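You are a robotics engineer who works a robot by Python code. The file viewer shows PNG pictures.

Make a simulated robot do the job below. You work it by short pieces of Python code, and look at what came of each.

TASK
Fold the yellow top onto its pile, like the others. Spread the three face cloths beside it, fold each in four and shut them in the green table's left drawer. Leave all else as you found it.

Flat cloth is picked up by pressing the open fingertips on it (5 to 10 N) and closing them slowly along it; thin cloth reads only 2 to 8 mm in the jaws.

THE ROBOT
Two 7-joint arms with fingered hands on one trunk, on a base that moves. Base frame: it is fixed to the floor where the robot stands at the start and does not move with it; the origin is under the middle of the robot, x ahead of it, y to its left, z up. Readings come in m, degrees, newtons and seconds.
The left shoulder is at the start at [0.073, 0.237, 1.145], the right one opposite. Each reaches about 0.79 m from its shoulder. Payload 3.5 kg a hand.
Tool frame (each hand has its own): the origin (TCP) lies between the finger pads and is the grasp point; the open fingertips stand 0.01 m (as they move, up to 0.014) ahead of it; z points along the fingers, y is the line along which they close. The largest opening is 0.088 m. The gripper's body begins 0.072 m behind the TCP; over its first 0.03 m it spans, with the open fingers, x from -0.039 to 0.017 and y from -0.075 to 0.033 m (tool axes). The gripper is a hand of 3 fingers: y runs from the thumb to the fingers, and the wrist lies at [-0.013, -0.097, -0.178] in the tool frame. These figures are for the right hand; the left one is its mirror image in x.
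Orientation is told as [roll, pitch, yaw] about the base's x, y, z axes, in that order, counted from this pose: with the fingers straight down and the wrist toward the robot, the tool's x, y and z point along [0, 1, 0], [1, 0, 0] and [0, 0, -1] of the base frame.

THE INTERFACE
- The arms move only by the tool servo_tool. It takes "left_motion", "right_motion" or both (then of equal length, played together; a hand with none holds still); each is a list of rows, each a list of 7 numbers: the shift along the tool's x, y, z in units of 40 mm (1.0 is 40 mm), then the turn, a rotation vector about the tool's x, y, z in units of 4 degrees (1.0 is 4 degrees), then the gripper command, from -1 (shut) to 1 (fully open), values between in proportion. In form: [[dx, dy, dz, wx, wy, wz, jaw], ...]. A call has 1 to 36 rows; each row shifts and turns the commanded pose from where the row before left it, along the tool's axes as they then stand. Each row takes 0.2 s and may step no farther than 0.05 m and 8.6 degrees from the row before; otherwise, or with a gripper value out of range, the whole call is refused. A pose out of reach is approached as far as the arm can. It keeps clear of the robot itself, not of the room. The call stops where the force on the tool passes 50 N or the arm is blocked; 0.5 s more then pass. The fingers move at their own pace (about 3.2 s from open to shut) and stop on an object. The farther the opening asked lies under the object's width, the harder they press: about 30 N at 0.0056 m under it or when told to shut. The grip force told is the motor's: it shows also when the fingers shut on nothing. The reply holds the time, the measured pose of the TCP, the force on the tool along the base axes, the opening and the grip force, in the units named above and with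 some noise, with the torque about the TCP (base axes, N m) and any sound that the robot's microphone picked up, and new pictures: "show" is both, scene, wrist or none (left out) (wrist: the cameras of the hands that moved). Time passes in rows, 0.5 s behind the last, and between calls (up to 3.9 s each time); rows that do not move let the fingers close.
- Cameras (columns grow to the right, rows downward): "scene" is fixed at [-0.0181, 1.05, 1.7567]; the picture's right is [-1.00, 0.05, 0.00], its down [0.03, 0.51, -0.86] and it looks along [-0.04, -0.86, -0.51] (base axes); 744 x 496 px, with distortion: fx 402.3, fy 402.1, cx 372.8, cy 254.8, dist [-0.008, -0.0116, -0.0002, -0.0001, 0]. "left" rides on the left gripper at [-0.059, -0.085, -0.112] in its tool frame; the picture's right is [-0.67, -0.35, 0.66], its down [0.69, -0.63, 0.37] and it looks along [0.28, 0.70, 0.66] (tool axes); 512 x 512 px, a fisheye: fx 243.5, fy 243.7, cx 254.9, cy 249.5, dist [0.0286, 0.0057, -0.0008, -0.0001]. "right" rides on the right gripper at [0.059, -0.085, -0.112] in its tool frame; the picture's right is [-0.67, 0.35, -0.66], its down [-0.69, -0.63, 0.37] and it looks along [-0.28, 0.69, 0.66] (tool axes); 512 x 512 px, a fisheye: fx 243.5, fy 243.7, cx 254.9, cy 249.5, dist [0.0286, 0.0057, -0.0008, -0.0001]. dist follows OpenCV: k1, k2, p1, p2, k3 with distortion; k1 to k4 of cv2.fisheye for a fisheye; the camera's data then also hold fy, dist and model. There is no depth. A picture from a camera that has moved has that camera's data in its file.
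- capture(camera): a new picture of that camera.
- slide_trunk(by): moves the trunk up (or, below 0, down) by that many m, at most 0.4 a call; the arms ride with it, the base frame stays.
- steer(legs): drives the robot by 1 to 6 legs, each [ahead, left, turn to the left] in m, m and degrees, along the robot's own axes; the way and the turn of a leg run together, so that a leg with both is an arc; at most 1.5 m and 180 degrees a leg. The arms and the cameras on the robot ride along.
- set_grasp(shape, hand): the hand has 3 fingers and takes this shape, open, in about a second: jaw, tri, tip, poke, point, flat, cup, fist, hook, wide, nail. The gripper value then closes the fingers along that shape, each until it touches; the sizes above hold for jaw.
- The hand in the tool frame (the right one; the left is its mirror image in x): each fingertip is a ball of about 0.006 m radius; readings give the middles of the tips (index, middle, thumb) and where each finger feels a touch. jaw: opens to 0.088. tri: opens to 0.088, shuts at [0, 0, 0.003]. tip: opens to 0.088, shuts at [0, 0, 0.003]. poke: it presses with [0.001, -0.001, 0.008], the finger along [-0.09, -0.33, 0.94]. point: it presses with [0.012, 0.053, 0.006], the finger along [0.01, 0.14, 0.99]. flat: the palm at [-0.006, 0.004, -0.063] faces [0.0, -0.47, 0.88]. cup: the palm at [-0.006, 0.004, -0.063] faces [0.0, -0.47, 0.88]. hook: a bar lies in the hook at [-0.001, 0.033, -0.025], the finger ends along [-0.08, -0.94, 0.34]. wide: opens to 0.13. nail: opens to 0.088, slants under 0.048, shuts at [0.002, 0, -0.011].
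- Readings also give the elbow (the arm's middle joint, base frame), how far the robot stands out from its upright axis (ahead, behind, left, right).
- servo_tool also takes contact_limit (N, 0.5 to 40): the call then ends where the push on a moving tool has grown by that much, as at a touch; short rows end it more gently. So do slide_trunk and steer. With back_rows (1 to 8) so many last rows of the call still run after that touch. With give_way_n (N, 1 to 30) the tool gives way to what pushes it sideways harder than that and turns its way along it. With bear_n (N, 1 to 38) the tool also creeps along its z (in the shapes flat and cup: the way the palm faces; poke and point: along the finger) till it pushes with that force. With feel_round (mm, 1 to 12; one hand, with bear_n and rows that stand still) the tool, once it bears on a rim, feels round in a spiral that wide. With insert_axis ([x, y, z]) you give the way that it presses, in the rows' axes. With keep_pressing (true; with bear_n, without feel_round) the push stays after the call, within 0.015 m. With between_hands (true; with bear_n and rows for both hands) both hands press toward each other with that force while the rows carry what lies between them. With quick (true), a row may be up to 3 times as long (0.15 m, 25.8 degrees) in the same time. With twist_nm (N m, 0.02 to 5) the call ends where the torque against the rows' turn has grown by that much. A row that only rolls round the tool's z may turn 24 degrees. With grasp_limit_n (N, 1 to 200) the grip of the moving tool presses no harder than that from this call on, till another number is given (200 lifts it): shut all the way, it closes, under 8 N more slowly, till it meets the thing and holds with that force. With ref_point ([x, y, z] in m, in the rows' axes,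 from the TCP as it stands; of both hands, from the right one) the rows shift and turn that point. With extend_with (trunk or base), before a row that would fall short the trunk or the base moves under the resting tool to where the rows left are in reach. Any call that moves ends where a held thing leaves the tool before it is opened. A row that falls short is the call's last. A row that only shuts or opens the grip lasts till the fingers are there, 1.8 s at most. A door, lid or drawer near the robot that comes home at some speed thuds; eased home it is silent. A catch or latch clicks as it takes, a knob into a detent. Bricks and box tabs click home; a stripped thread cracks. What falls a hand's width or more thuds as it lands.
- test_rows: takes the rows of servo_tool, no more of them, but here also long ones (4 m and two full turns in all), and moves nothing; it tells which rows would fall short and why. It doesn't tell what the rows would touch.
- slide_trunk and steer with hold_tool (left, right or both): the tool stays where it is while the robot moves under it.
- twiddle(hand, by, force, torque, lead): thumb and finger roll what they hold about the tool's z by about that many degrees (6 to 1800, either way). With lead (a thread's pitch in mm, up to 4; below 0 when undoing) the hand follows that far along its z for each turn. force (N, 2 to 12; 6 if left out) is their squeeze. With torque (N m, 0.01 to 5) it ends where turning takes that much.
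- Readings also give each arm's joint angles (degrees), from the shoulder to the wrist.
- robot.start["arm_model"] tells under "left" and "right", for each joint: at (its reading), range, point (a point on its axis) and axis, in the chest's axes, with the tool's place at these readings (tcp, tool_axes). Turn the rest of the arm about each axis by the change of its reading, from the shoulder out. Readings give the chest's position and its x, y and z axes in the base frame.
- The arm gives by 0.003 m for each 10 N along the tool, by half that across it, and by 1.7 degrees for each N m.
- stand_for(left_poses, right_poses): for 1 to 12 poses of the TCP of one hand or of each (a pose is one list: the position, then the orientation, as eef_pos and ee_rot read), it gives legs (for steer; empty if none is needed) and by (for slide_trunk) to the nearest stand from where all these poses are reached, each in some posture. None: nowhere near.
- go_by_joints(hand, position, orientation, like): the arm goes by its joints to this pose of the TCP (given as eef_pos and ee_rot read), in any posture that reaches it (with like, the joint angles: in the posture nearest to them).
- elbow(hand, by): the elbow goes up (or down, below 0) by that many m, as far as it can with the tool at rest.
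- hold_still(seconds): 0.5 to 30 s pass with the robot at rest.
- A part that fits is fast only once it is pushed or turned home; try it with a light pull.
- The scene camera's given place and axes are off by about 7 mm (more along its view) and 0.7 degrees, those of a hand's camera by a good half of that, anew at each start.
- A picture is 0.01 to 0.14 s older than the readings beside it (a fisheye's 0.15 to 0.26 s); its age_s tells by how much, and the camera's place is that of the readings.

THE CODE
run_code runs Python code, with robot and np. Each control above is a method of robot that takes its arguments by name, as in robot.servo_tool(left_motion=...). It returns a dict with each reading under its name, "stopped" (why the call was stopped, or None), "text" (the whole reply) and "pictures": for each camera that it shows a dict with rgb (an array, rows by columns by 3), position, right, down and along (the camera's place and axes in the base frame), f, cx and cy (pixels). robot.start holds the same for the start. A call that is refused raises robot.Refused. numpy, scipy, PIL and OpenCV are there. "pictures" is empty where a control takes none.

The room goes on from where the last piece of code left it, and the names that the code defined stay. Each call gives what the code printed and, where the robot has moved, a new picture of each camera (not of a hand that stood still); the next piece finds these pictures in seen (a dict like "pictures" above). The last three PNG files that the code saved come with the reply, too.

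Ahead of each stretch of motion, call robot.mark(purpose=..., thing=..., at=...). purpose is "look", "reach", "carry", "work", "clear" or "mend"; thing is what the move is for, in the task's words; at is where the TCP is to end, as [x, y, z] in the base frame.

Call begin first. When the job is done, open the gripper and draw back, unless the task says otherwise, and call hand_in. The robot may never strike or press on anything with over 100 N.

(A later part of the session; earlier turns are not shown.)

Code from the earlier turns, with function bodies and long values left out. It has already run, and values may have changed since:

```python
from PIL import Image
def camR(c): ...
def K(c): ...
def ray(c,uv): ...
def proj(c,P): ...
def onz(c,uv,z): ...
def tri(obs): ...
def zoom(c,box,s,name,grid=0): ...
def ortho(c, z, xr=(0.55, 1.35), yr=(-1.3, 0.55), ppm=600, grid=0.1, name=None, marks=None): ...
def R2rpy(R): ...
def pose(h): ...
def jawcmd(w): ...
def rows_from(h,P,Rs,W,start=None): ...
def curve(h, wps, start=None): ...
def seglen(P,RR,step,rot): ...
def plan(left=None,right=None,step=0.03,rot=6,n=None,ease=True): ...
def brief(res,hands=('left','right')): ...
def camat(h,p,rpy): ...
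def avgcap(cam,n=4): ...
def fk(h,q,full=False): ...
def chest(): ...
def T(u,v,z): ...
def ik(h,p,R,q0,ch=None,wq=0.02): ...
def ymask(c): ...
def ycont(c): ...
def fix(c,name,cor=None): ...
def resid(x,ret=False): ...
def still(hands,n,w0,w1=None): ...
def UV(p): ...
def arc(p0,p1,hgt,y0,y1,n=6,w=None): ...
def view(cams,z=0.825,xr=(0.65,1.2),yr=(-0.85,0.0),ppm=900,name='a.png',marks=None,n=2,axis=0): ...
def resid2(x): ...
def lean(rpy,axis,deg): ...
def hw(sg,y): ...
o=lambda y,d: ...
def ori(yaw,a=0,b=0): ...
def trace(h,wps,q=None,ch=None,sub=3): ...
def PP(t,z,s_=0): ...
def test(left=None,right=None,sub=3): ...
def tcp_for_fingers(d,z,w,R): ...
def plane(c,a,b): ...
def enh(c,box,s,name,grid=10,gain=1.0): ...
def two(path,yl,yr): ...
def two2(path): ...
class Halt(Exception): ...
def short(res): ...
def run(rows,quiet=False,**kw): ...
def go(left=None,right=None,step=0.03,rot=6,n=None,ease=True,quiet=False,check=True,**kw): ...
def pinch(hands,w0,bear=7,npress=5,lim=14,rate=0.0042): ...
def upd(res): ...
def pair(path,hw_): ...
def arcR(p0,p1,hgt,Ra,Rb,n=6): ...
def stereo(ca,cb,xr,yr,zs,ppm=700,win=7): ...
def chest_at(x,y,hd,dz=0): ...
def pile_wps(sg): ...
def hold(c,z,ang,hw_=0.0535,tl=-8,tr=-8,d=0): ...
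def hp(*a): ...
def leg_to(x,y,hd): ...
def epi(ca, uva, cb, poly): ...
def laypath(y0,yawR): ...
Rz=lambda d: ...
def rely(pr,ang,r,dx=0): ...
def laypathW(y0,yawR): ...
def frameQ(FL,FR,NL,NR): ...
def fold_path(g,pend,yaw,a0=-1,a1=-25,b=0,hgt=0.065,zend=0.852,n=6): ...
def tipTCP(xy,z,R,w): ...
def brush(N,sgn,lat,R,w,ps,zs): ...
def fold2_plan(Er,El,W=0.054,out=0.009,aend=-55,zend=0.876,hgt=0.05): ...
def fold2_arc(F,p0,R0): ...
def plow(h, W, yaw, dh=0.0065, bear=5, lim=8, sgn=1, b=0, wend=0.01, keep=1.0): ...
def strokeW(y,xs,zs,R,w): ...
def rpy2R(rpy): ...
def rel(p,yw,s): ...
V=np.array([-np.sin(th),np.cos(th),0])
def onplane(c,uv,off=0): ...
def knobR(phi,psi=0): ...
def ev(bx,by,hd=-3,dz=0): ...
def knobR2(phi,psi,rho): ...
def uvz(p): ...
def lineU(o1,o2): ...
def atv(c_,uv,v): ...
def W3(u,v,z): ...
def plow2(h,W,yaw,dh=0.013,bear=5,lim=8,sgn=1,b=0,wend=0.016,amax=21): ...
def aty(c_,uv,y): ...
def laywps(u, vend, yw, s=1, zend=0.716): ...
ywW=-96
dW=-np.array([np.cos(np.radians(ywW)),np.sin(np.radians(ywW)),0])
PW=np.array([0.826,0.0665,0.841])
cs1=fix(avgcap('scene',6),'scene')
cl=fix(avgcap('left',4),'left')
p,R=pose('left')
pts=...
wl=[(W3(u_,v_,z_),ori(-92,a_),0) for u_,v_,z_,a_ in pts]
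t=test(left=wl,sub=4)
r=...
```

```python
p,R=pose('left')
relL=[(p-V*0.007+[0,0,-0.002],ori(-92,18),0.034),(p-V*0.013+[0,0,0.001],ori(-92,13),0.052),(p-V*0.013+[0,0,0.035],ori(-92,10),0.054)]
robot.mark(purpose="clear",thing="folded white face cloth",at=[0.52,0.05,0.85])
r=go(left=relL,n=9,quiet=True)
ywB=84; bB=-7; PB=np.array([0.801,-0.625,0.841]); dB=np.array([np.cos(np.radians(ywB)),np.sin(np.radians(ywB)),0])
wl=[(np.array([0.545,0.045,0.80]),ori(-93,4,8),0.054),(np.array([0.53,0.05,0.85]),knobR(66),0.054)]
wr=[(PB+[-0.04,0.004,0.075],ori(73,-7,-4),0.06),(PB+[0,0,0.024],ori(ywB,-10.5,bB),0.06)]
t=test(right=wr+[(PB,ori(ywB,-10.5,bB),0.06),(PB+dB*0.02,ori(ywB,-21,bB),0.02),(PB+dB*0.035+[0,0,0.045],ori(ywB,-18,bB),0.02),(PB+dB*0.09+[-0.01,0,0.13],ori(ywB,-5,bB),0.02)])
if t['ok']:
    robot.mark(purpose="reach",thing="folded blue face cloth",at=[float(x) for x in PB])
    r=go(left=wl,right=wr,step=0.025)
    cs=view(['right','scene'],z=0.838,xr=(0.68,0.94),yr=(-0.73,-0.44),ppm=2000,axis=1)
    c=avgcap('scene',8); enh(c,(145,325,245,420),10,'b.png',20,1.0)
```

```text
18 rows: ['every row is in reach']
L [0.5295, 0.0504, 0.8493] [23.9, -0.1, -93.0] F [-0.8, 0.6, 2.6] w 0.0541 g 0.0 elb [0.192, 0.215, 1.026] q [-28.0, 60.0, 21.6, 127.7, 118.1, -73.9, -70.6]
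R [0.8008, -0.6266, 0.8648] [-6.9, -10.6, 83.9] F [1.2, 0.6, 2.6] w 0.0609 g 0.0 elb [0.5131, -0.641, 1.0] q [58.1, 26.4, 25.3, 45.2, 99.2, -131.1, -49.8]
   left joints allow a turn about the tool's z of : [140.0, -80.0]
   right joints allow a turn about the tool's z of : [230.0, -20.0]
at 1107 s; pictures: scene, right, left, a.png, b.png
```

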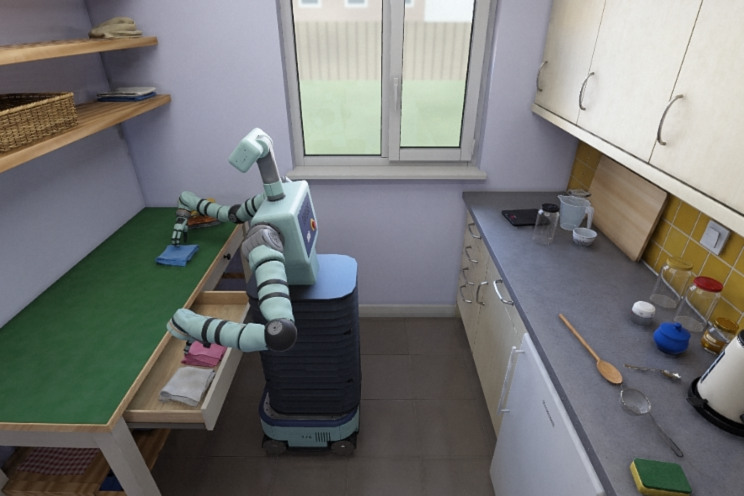

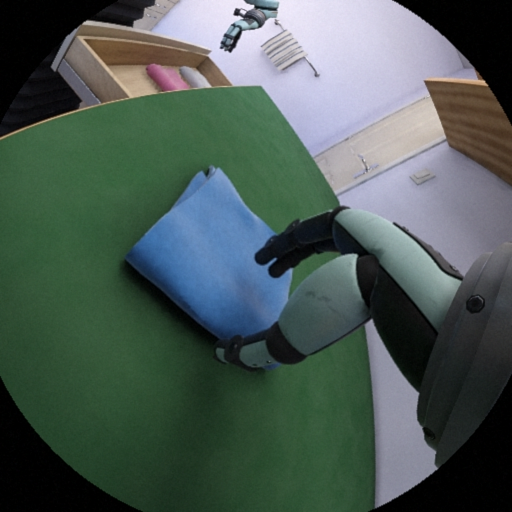

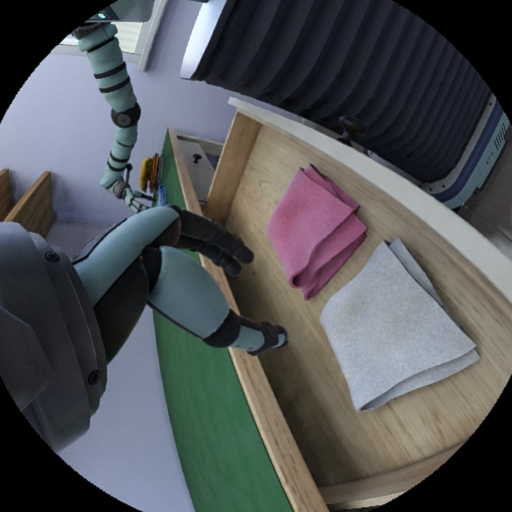

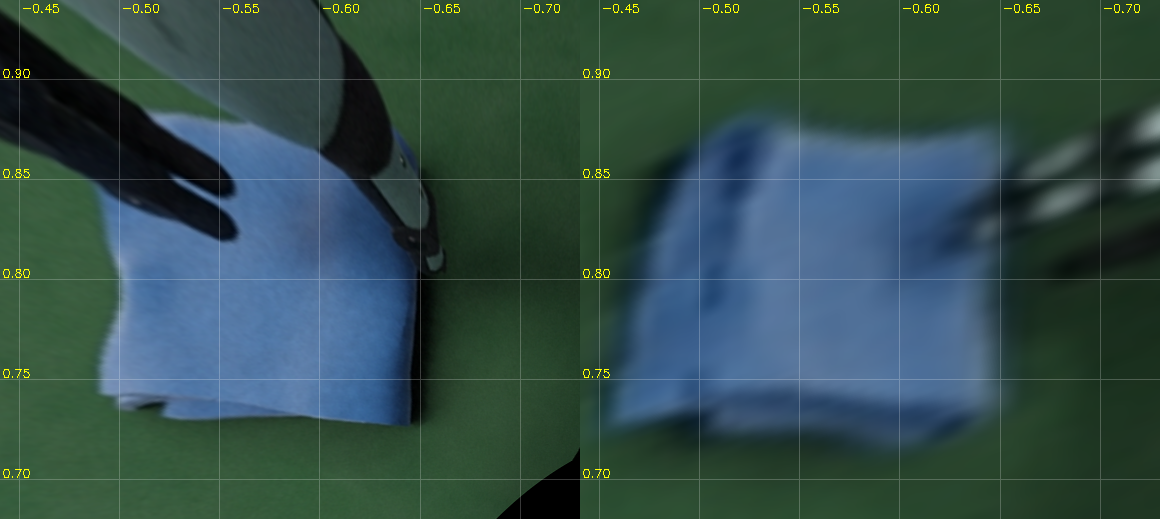

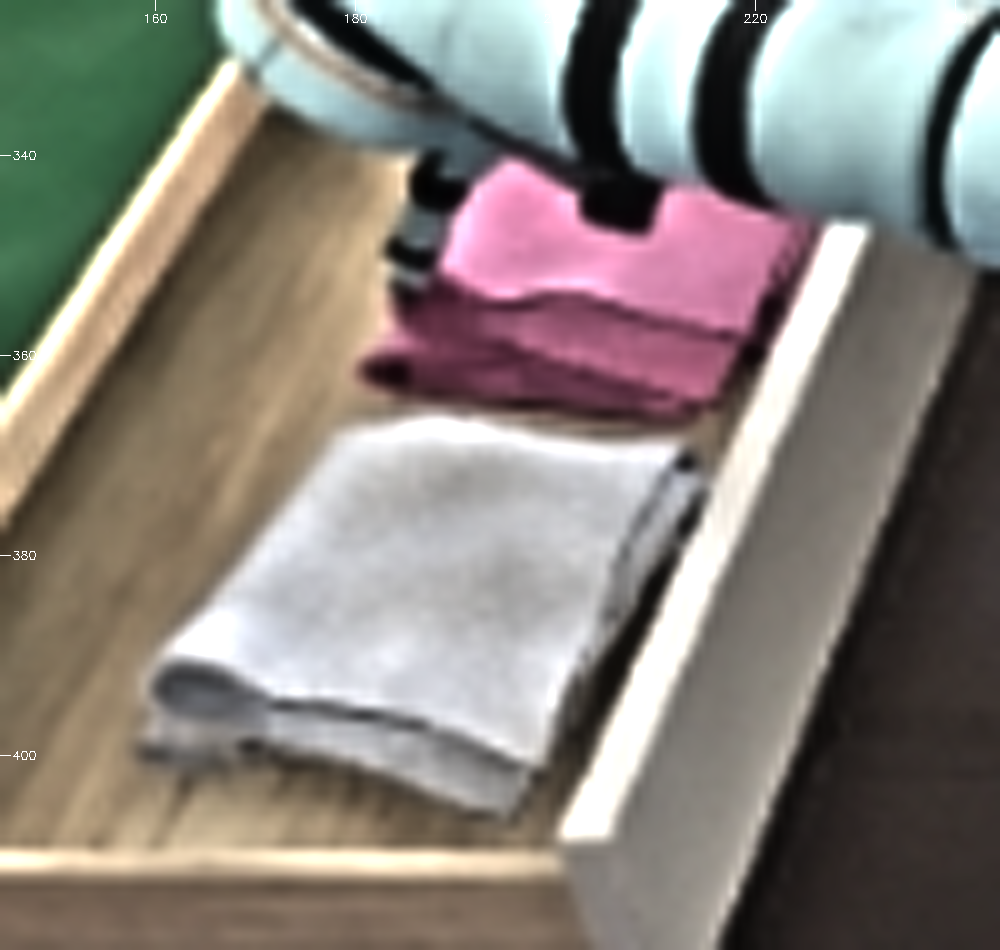

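```python
PB=np.array([0.801,-0.6262,0.8415])
r=go(right=[(PB+[0,0,0.012],ori(ywB,-10.5,bB),0.06),(PB,ori(ywB,-10.5,bB),0.06)],n=4,quiet=True)
r=plow2('right',0.06,ywB,sgn=-1,b=bB)
c=avgcap('scene',6); enh(c,(145,220,215,275),14,'b.png',20,1.1)
```

```text
pressed [0.8014, -0.6254, 0.8397] [1.4, 0.8, 4.8] [None, None, [0.0037, -0.0412, 0.0087]]
R [0.8035, -0.606, 0.8403] [-7.2, -20.8, 84.2] F [0.5, 0.7, 5.7] w 0.018 g 8.2 elb [0.517, -0.639, 1.005] q [59.5, 26.0, 29.1, 33.2, 99.7, -124.8, -61.1]
   left_mean force : [-0.72, -0.08, 2.36]
   right_mean force : [0.46, 0.56, 5.51]
   right joints allow a turn about the tool's z of : [230.0, 0.0]
[[0.005, 0.0153, 0.0033], [-0.0092, 0.0153, 0.0028], [0.0016, -0.0092, 0.0016]]
at 1113 s; pictures: scene, right, b.png
```

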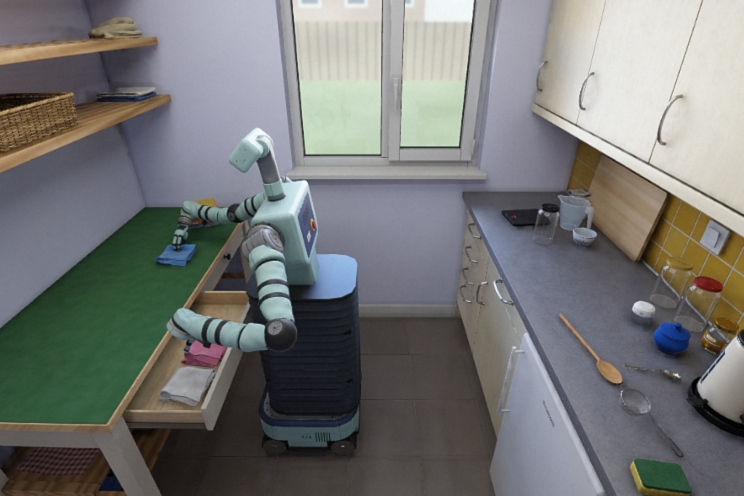

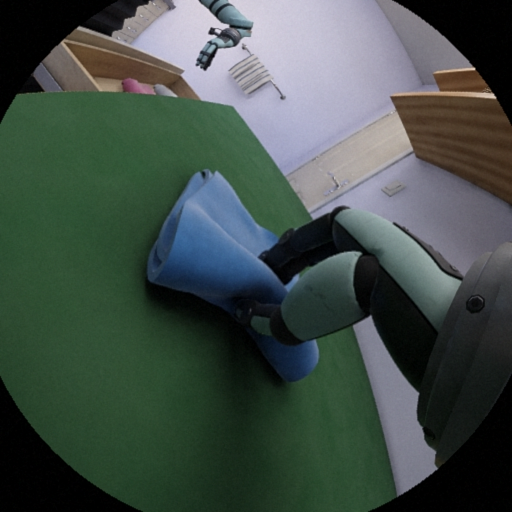

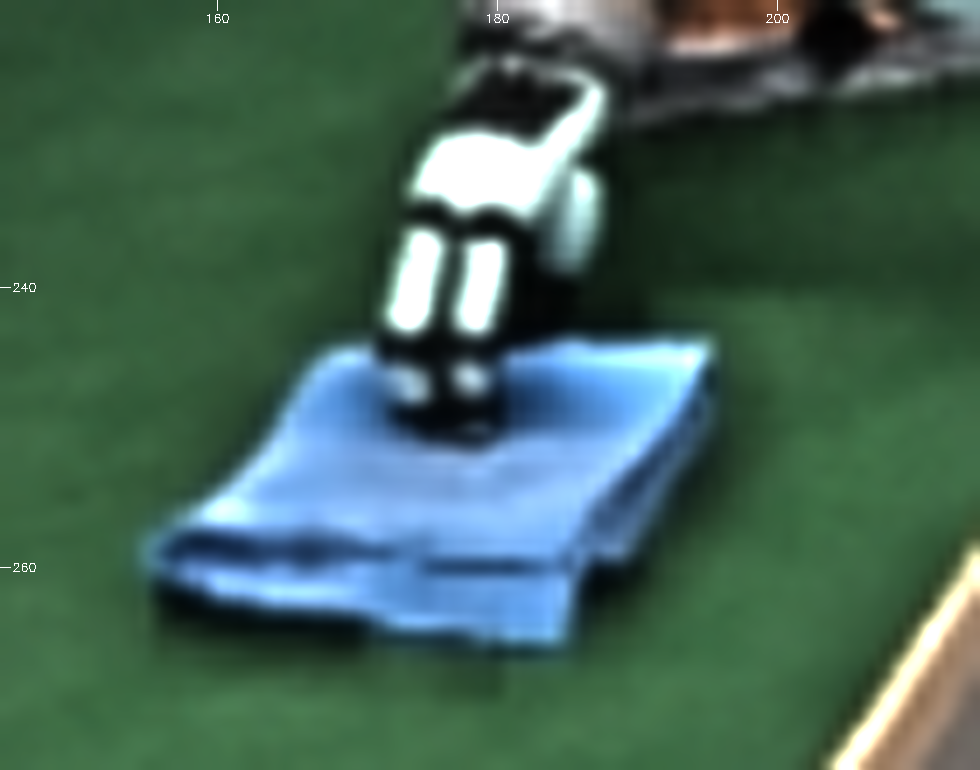

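```python
p,R=pose('right'); d3=np.array([0.03,1,0])
robot.mark(purpose="carry",thing="folded blue face cloth",at=[float(x) for x in W3(-0.138,-0.228,0.716)])
wr=[(p+[0,0,0.008],R,0),(p+d3*0.012+[0,0,0.045],ori(ywB,-20,bB),0),(p+d3*0.042+[-0.006,0,0.09],ori(ywB,-16,-5),0),(p+d3*0.085+[-0.03,0,0.145],ori(ywB,-9,-2),0)]
r=go(right=wr,step=0.015)
c=avgcap('scene',6); enh(c,(135,195,215,275),11,'b.png',20,1.1)
c=avgcap('left',6); enh(c,(100,150,190,240),10,'a.png',20,1.3)
```

```text
R [0.7752, -0.5203, 0.9844] [-2.0, -9.0, 84.2] F [1.5, 0.9, 1.4] w 0.0163 g 7.4 elb [0.518, -0.637, 1.004] q [58.9, 27.8, 5.8, 73.0, 124.3, -138.1, -8.2]
   right joints allow a turn about the tool's z of : [170.0, -40.0]
at 1118 s; pictures: scene, right, b.png, a.png
```

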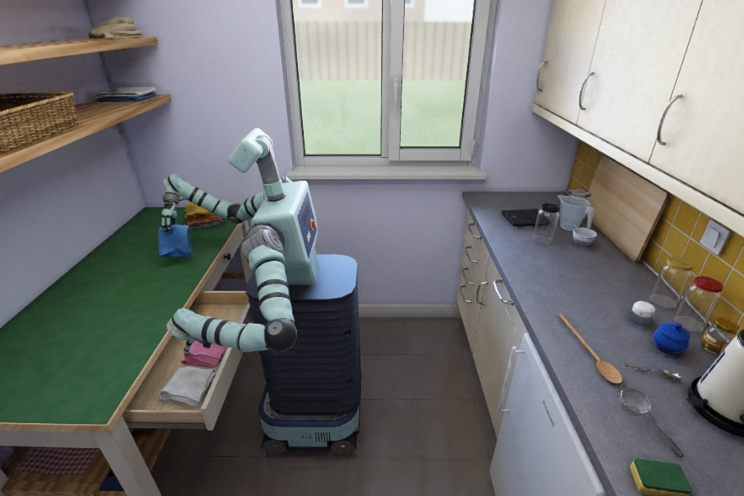

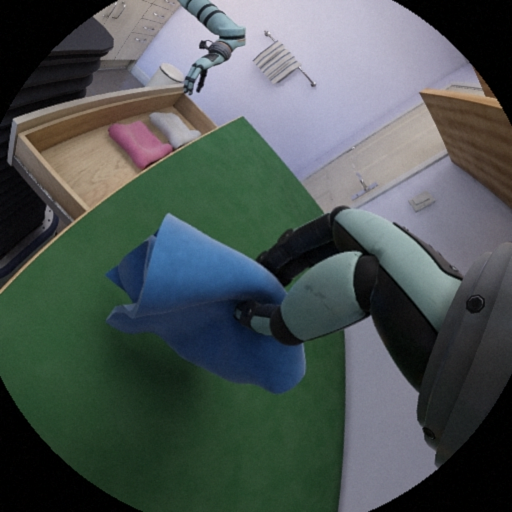

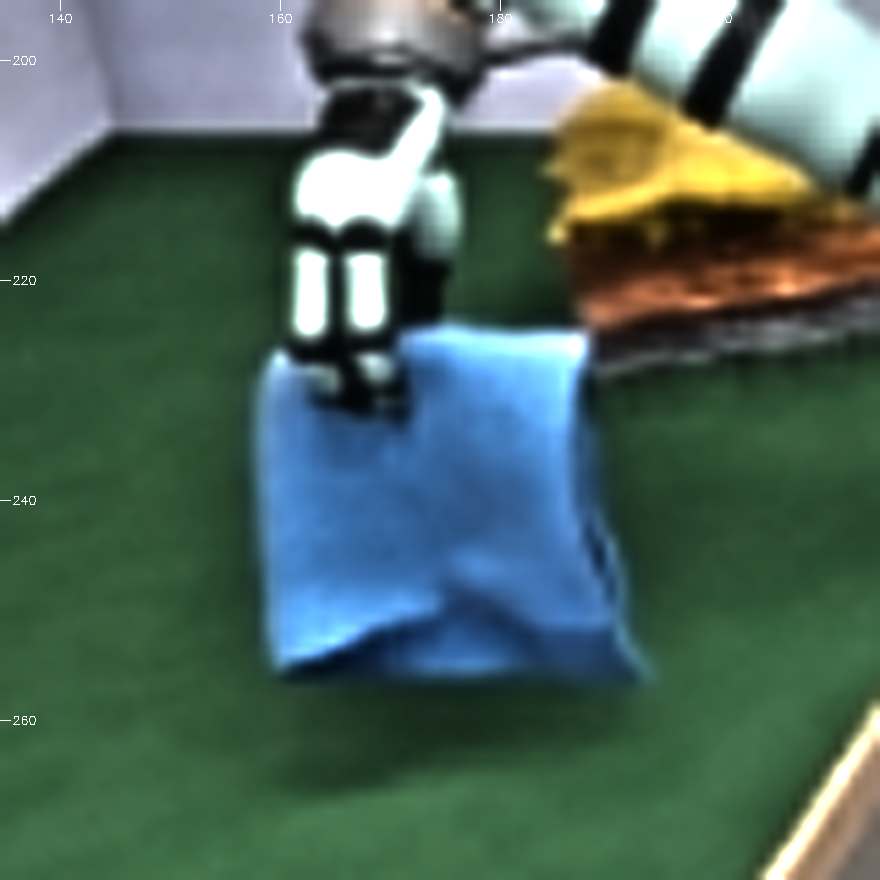

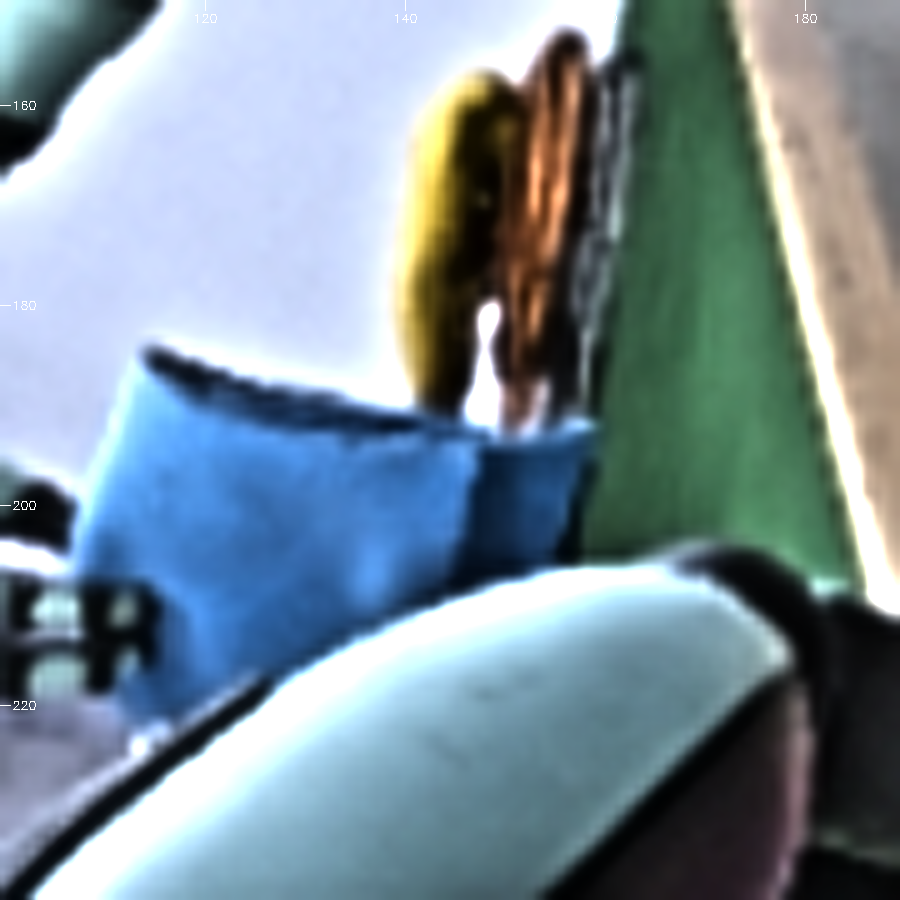

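```python
cs1=fix(avgcap('scene',6),'scene'); cl=fix(avgcap('left',4),'left'); cr=fix(avgcap('right',4),'right'); p,R=pose('right')
enh(cr,(90,200,320,410),5,'a.png',20,1.5)
for o in [[(cl,(159,192)),(cr,(107,274))],[(cs1,(193.5,256)),(cr,(107,274))],[(cl,(114,184)),(cr,(168,214))],[(cl,(147,193.5)),(cr,(108,320))],[(cs1,(190,249)),(cr,(108,320))]]:
    q,e=tri(o); print((q-p).round(3),e)
for uv in [(160,255),(158,235)]: print((aty(cs1,uv,p[1]+0.02)-p).round(3))
for dz in (-0.09,-0.11,-0.13): print(dz,(onz(cr,(108,320),p[2]+dz)[0]-p).round(3),(onz(cr,(200,368),p[2]+dz)[0]-p).round(3))
print(uvz(onz(cr,(140,170),0.70)[0]),uvz(onz(cr,(108,131),0.70)[0]))
```

```text
[-0.077  0.018 -0.123] [0.0006 0.0006]
[-0.077  0.02  -0.126] [0.0002 0.0002]
[-0.075 -0.004  0.009] [0.003 0.003]
[-0.053 -0.027 -0.093] [0.003 0.003]
[-0.052 -0.021 -0.113] [0.0017 0.0017]
[ 0.067  0.02  -0.116]
[ 0.049  0.02  -0.017]
-0.09 [-0.056 -0.03  -0.09 ] [ 0.033 -0.023 -0.09 ]
-0.11 [-0.054 -0.023 -0.11 ] [ 0.045 -0.015 -0.11 ]
-0.13 [-0.052 -0.016 -0.13 ] [ 0.057 -0.008 -0.13 ]
[-0.0786 -0.0977  0.7   ] [-0.2099 -0.0814  0.7   ]
at 1118 s; pictures: a.png
```

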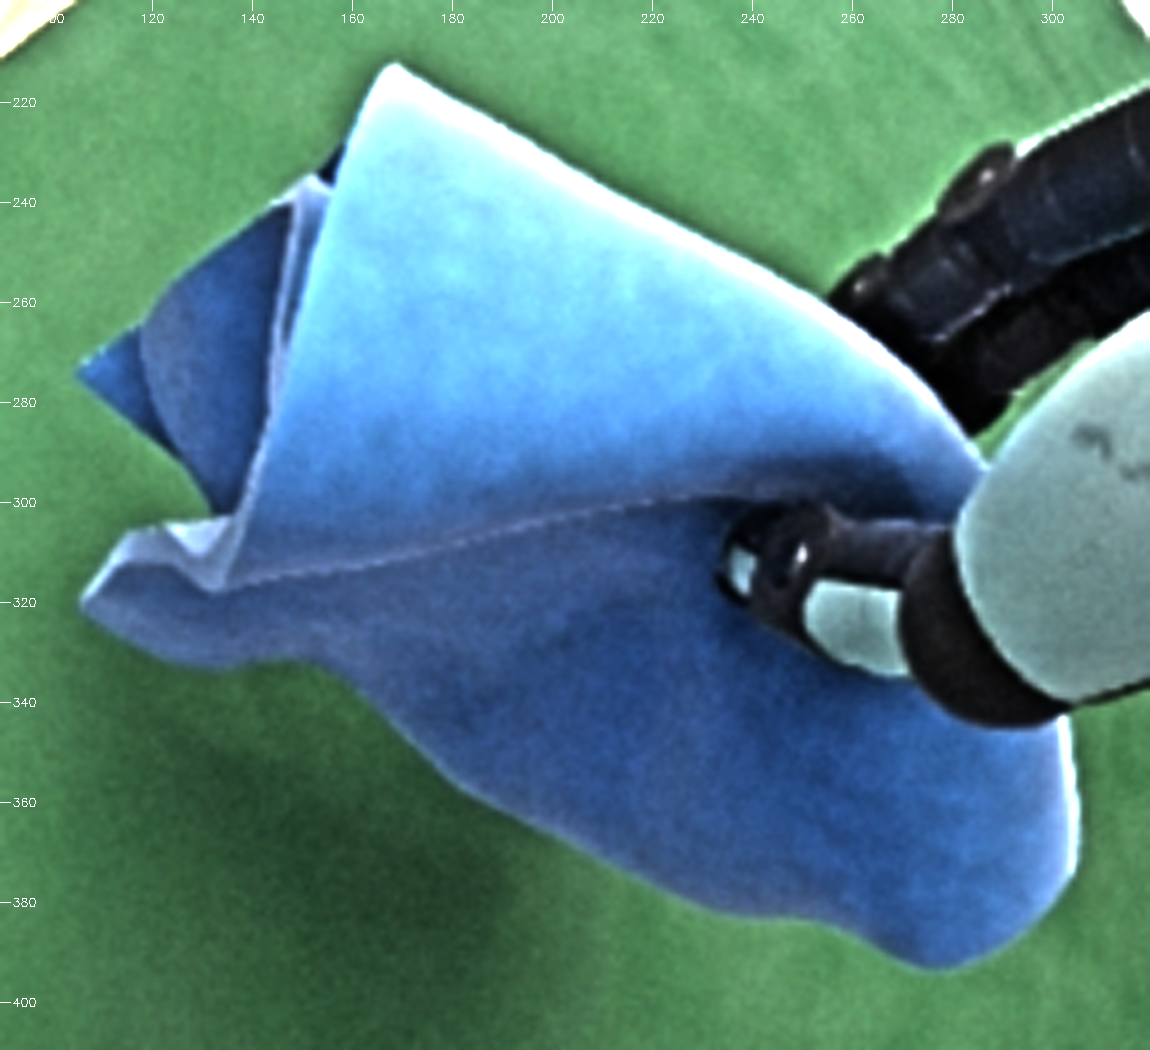

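```python
a=enh(cr,(5,120,125,230),7,None,20,1.0); b=enh(cl,(180,95,300,205),7,None,20,1.1)
Image.fromarray(np.concatenate([a,b],1)).save('a.png')
for nm,c_ in (('r',cr),('l',cl)):
    print(nm,[proj(c_,W3(u_,v_,z_)[None])[0].round(1).tolist() for u_,v_,z_ in [(-0.2325,-0.30,0.752),(-0.10,-0.30,0.752),(-0.2325,-0.30,0.69),(-0.10,-0.30,0.69)]])
```

```text
r [[29.2, 137.2], [75.5, 188.8], [24.7, 162.3], [67.9, 210.3]]
l [[237.3, 115.2], [218.4, 170.8], [262.6, 123.4], [242.7, 175.8]]
at 1118 s; pictures: a.png
```

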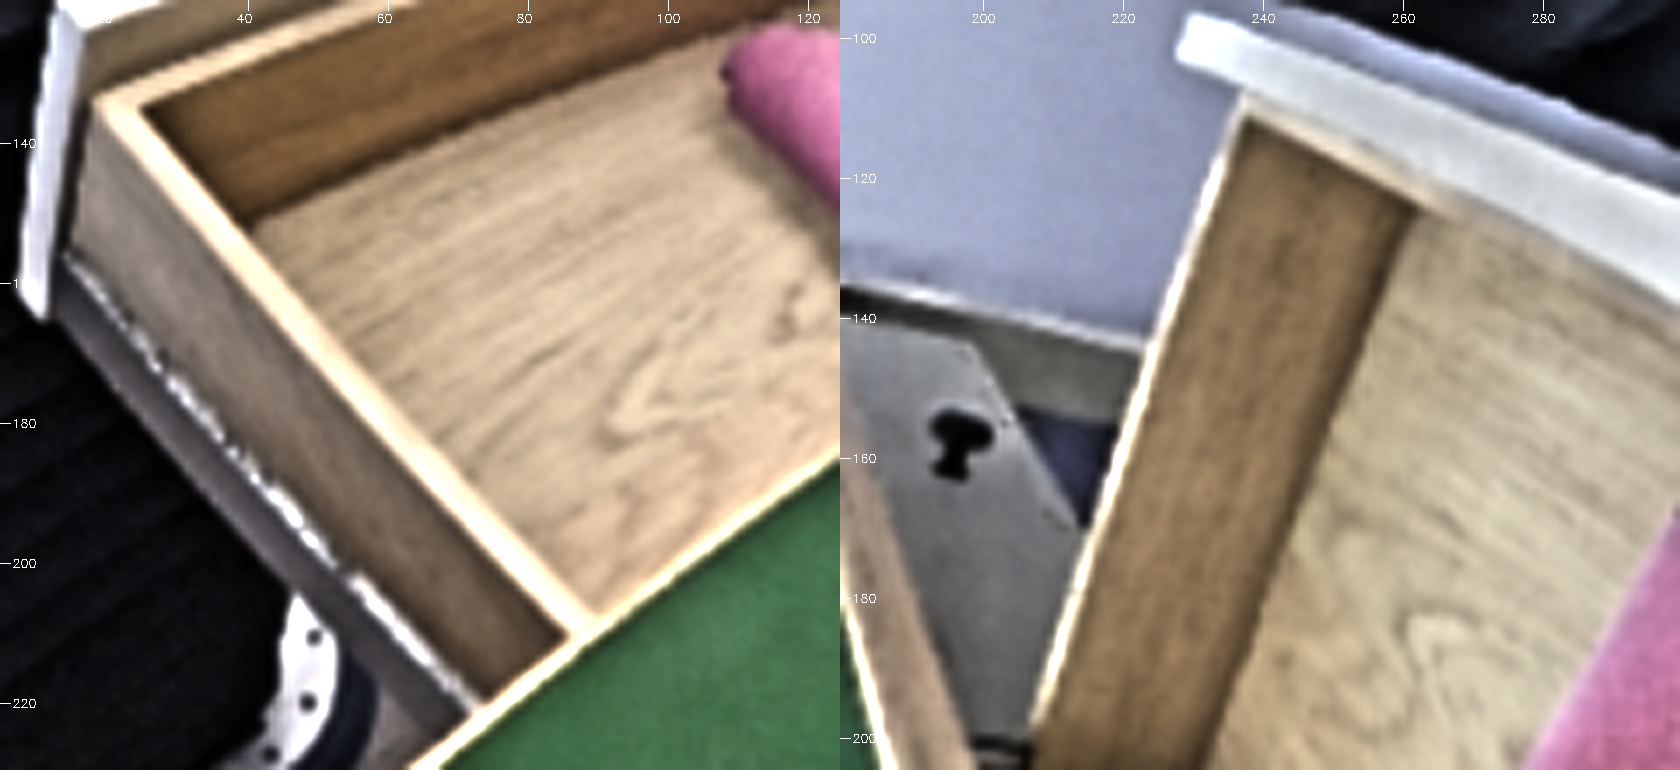

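```python
q,e=tri([(cr,(25.3,134.3)),(cl,(237.6,110.8))]); print(uvz(q),e)
print(lineU((cr,(70,186)),(cl,(218.5,167))), atv(cl,(250,155),-0.305))
pts=[(-0.075,-0.22,0.985,-14),(-0.128,-0.125,0.965,-20),(-0.136,-0.092,0.90,-24),(-0.136,-0.088,0.845,-25),(-0.136,-0.108,0.815,-25),(-0.136,-0.15,0.795,-21),(-0.136,-0.19,0.768,-13),(-0.136,-0.22,0.742,-4),(-0.136,-0.24,0.718,2)]
wr=[(W3(u_,v_,z_),ori(84,a_),0) for u_,v_,z_,a_ in pts]
t=test(right=wr,sub=4); trace('right',wr)
```

```text
[-0.2412 -0.3032  0.7534] [0.0004 0.0004]
[-0.3049  0.7531] [-0.1527 -0.305   0.6889]
36 rows: ['every row is in reach']
[ 0.6   -0.291  0.985] [ 56.  36. -36. 120. 102. -84.  14.] err 0.0 elb [ 0.5  -0.66  1.  ] wr [ 0.6  -0.43  1.13] cam [ 0.53 -0.39  1.07]
[ 0.552 -0.194  0.965] [ 59.  26. -50. 122.  80. -70.  24.] err 0.0 elb [ 0.51 -0.61  0.98] wr [ 0.55 -0.35  1.1 ] cam [ 0.48 -0.3   1.04]
[ 0.546 -0.16   0.9  ] [ 52.  22. -58. 115.  67. -57.  15.] err 0.0 elb [ 0.49 -0.59  0.94] wr [ 0.54 -0.32  1.02] cam [ 0.47 -0.28  0.97]
[ 0.546 -0.156  0.845] [ 48.  21. -63. 109.  64. -47.   5.] err 0.0 elb [ 0.47 -0.6   0.93] wr [ 0.54 -0.32  0.97] cam [ 0.47 -0.27  0.91]
[ 0.545 -0.176  0.815] [ 45.  25. -64. 108.  65. -42.  -2.] err 0.0 elb [ 0.46 -0.61  0.92] wr [ 0.54 -0.34  0.94] cam [ 0.47 -0.29  0.88]
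[ 0.543 -0.218  0.795] [ 43.  30. -64. 111.  68. -44.  -4.] err 0.0 elb [ 0.44 -0.64  0.93] wr [ 0.54 -0.37  0.93] cam [ 0.47 -0.33  0.87]
[ 0.541 -0.258  0.768] [ 41.  34. -64. 112.  69. -51.  -3.] err 0.0 elb [ 0.44 -0.66  0.93] wr [ 0.54 -0.39  0.92] cam [ 0.47 -0.36  0.86]
[ 0.539 -0.288  0.742] [ 41.  35. -64. 111.  69. -59.   1.] err 0.0 elb [ 0.44 -0.66  0.93] wr [ 0.54 -0.4   0.91] cam [ 0.47 -0.37  0.85]
[ 0.538 -0.308  0.718] [ 40.  34. -65. 109.  69. -64.   2.] err 0.0 elb [ 0.43 -0.66  0.93] wr [ 0.54 -0.4   0.9 ] cam [ 0.47 -0.38  0.83]
at 1118 s; pictures: scene
```

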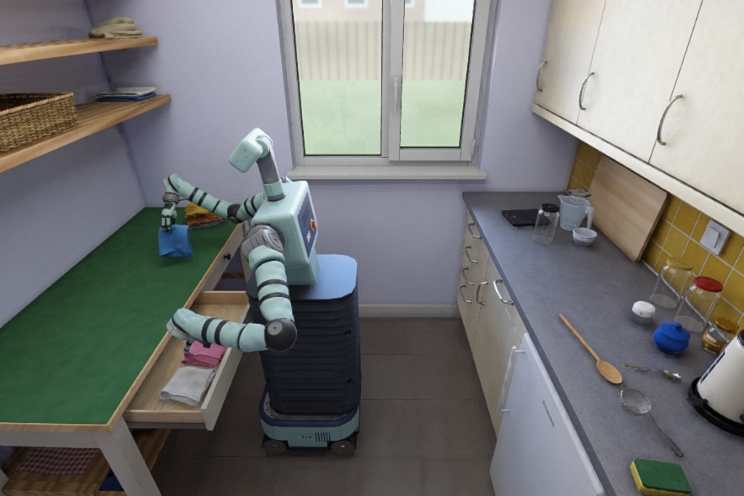

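```python
r=go(right=wr,step=0.019)
cs=view(['left','right','scene'],z=0.703,xr=(0.42,0.70),yr=(-0.42,-0.10),ppm=1600,axis=1)
enh(cs['left'],(200,100,380,280),5,'b.png',20,1.2)
```

```text
27 rows: ['every row is in reach']
R [0.5394, -0.3085, 0.7179] [0.1, 2.0, 83.9] F [1.8, 0.2, -0.4] w 0.0146 g 8.0 elb [0.395, -0.648, 0.894] q [31.3, 28.8, -54.5, 108.7, 69.3, -74.7, -2.8]
   right joints allow a turn about the tool's z of : [90.0, -240.0]
at 1129 s; pictures: scene, right, a.png, b.png
```

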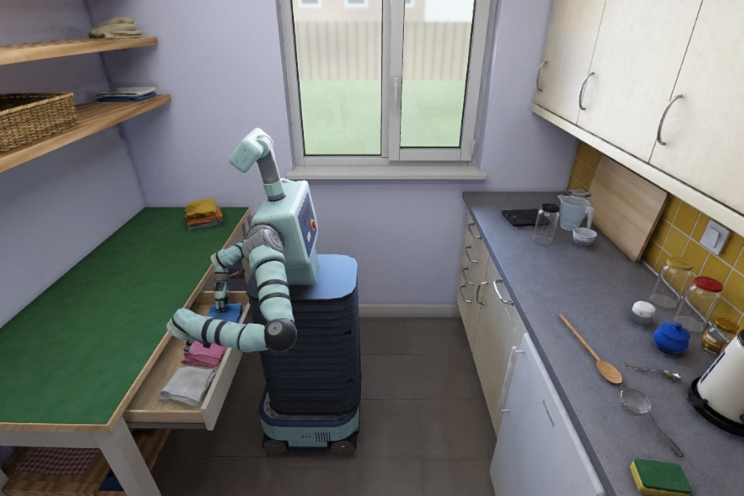

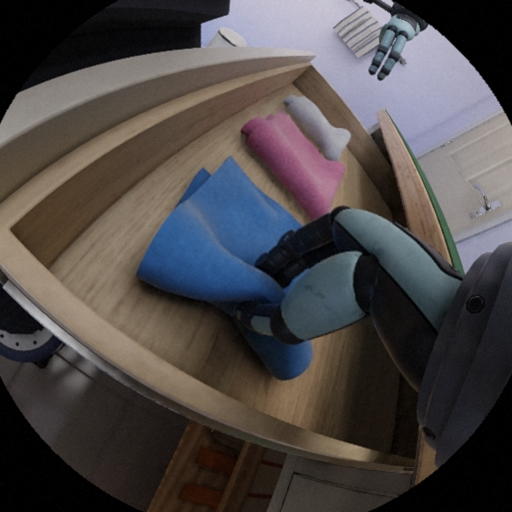

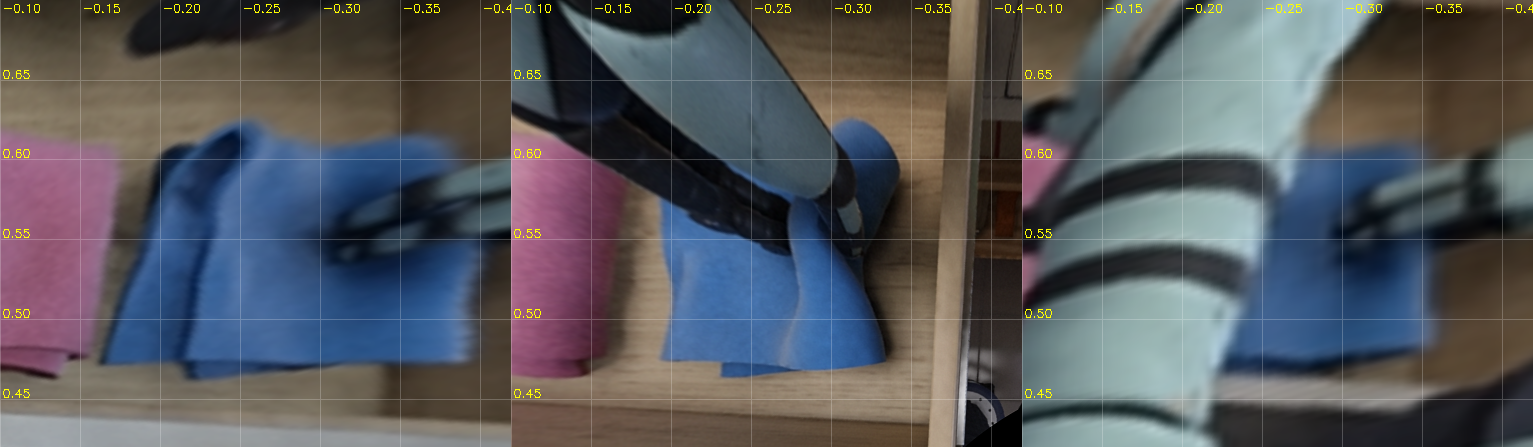

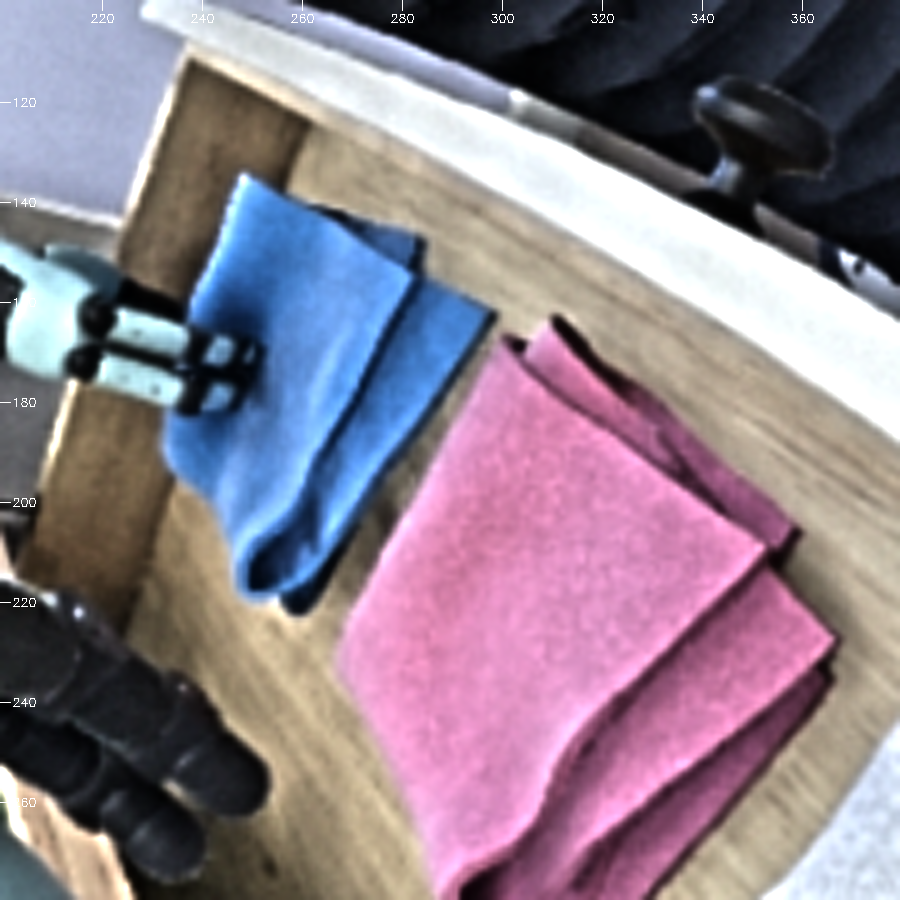

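```python
p,R=pose('right')
relR=[(p-V*0.004+[0,0,-0.003],ori(84,3),0.03),(p-V*0.006+[0,0,0.002],ori(84,5),0.044),(p-V*0.004+[0,0,0.04],ori(84,5),0.048),(p+V*0.01+[0,0,0.10],ori(80,8),0.05)]
robot.mark(purpose="clear",thing="folded blue face cloth",at=[float(x) for x in relR[-1][0]])
r=go(right=relR,n=13)
cs=view(['left','right','scene'],z=0.703,xr=(0.43,0.68),yr=(-0.42,0.24),ppm=2000,axis=0)
```

```text
R [0.5395, -0.2982, 0.8177] [-0.3, 7.9, 79.9] F [0.4, -0.6, -1.1] w 0.0496 g 0.0 elb [0.4591, -0.638, 0.933] q [44.9, 29.0, -54.9, 121.1, 78.9, -95.7, 27.2]
   right joints allow a turn about the tool's z of : [90.0, -260.0]
at 1132 s; pictures: scene, right, a.png
```

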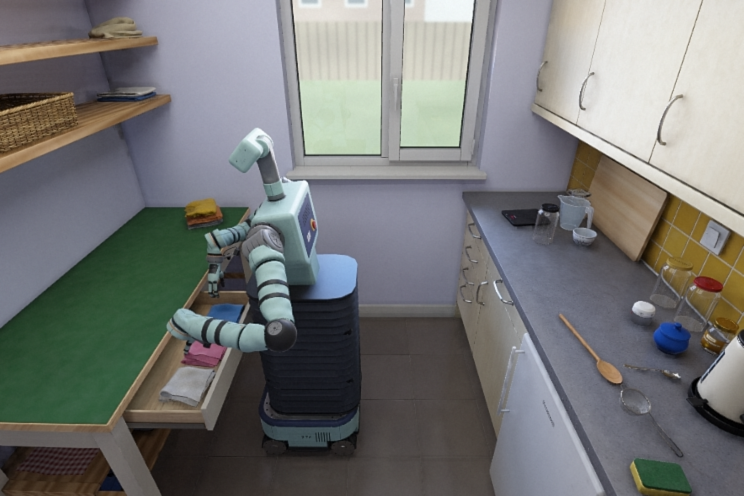

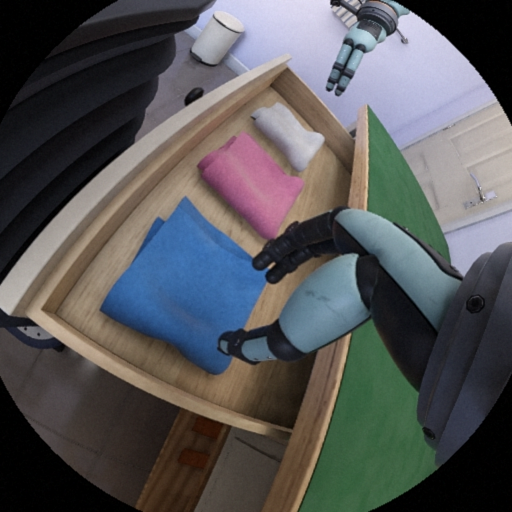

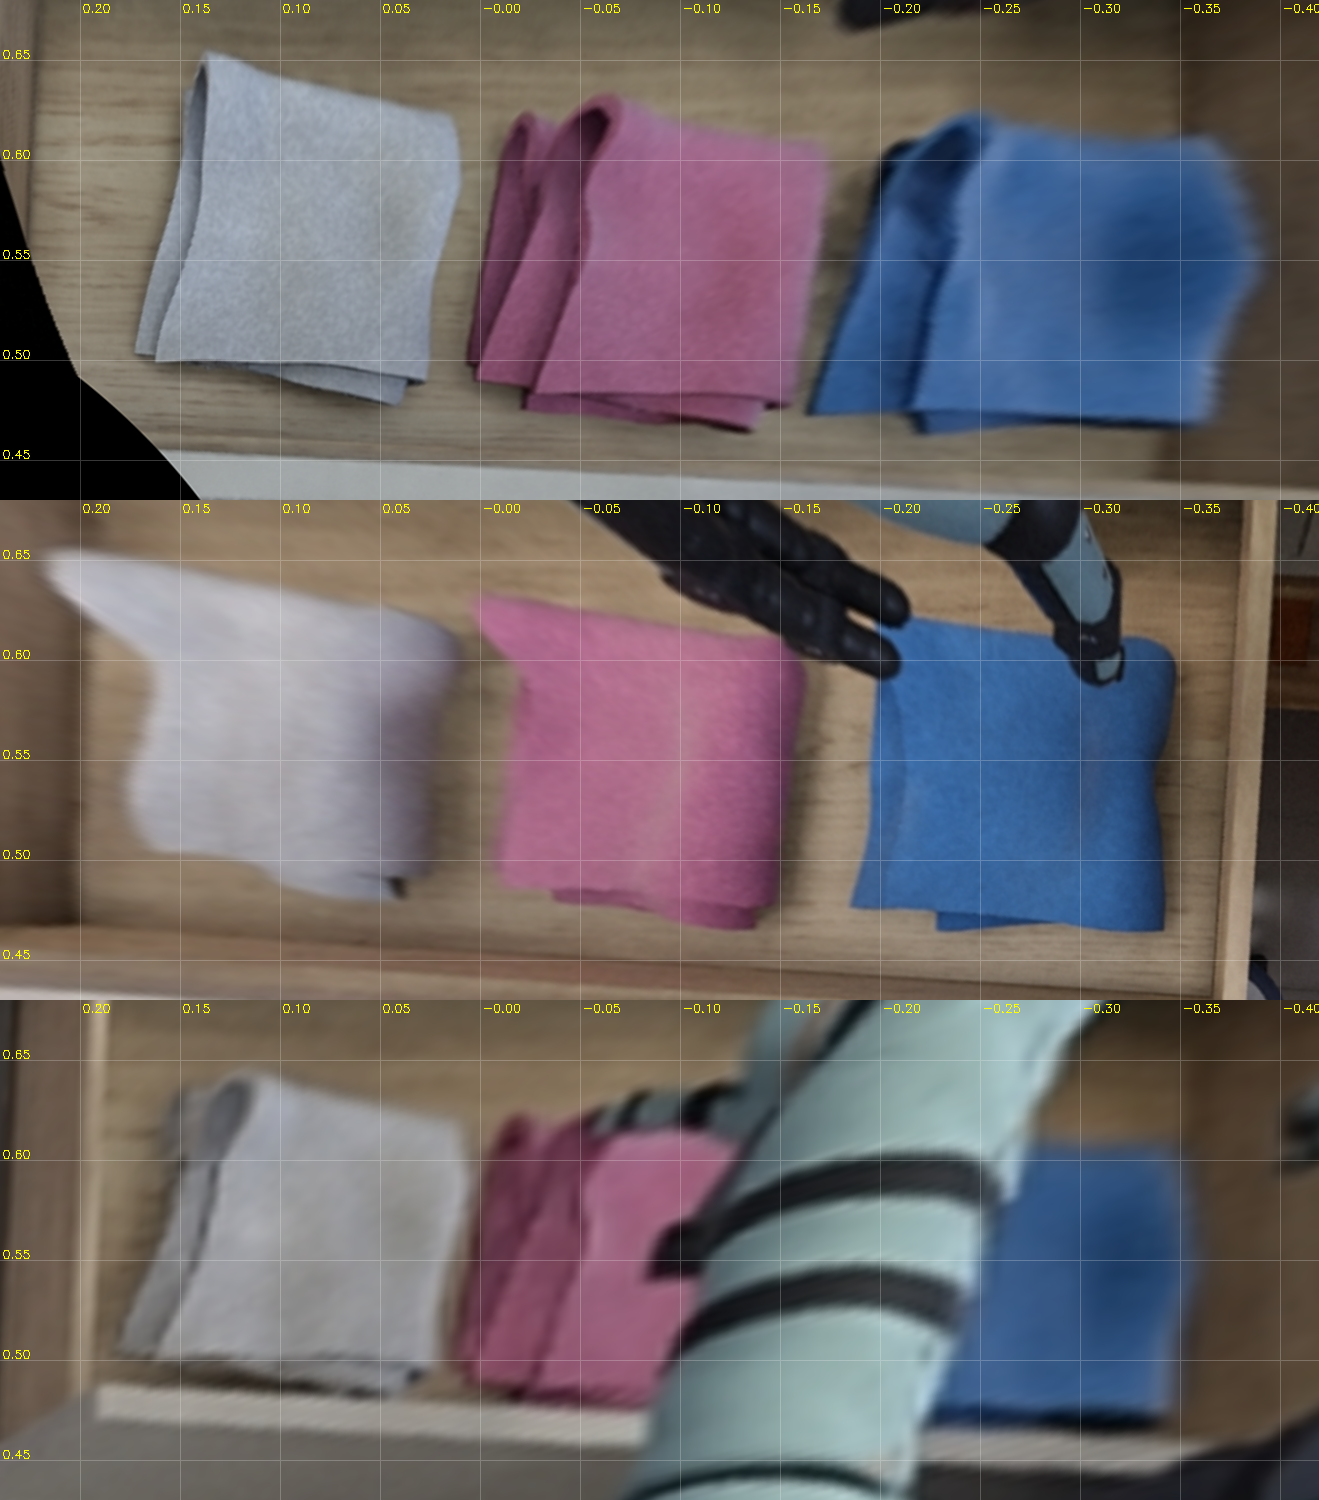

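```python
cl=fix(avgcap('left',8),'left'); cr=fix(avgcap('right',8),'right'); cs1=fix(avgcap('scene',12),'scene')
enh(cl,(310,230,490,420),6,'a.png',20,1.0); enh(cs1,(150,360,222,412),16,'b.png',10,0.9)
a=enh(cl,(225,130,315,230),9,None,20,1.3); b=enh(cr,(225,85,335,185),9,None,20,1.0)
Image.fromarray(np.concatenate([a,b],1)).save('c.png')
```

```text
at 1132 s; pictures: a.png, b.png, c.png
```

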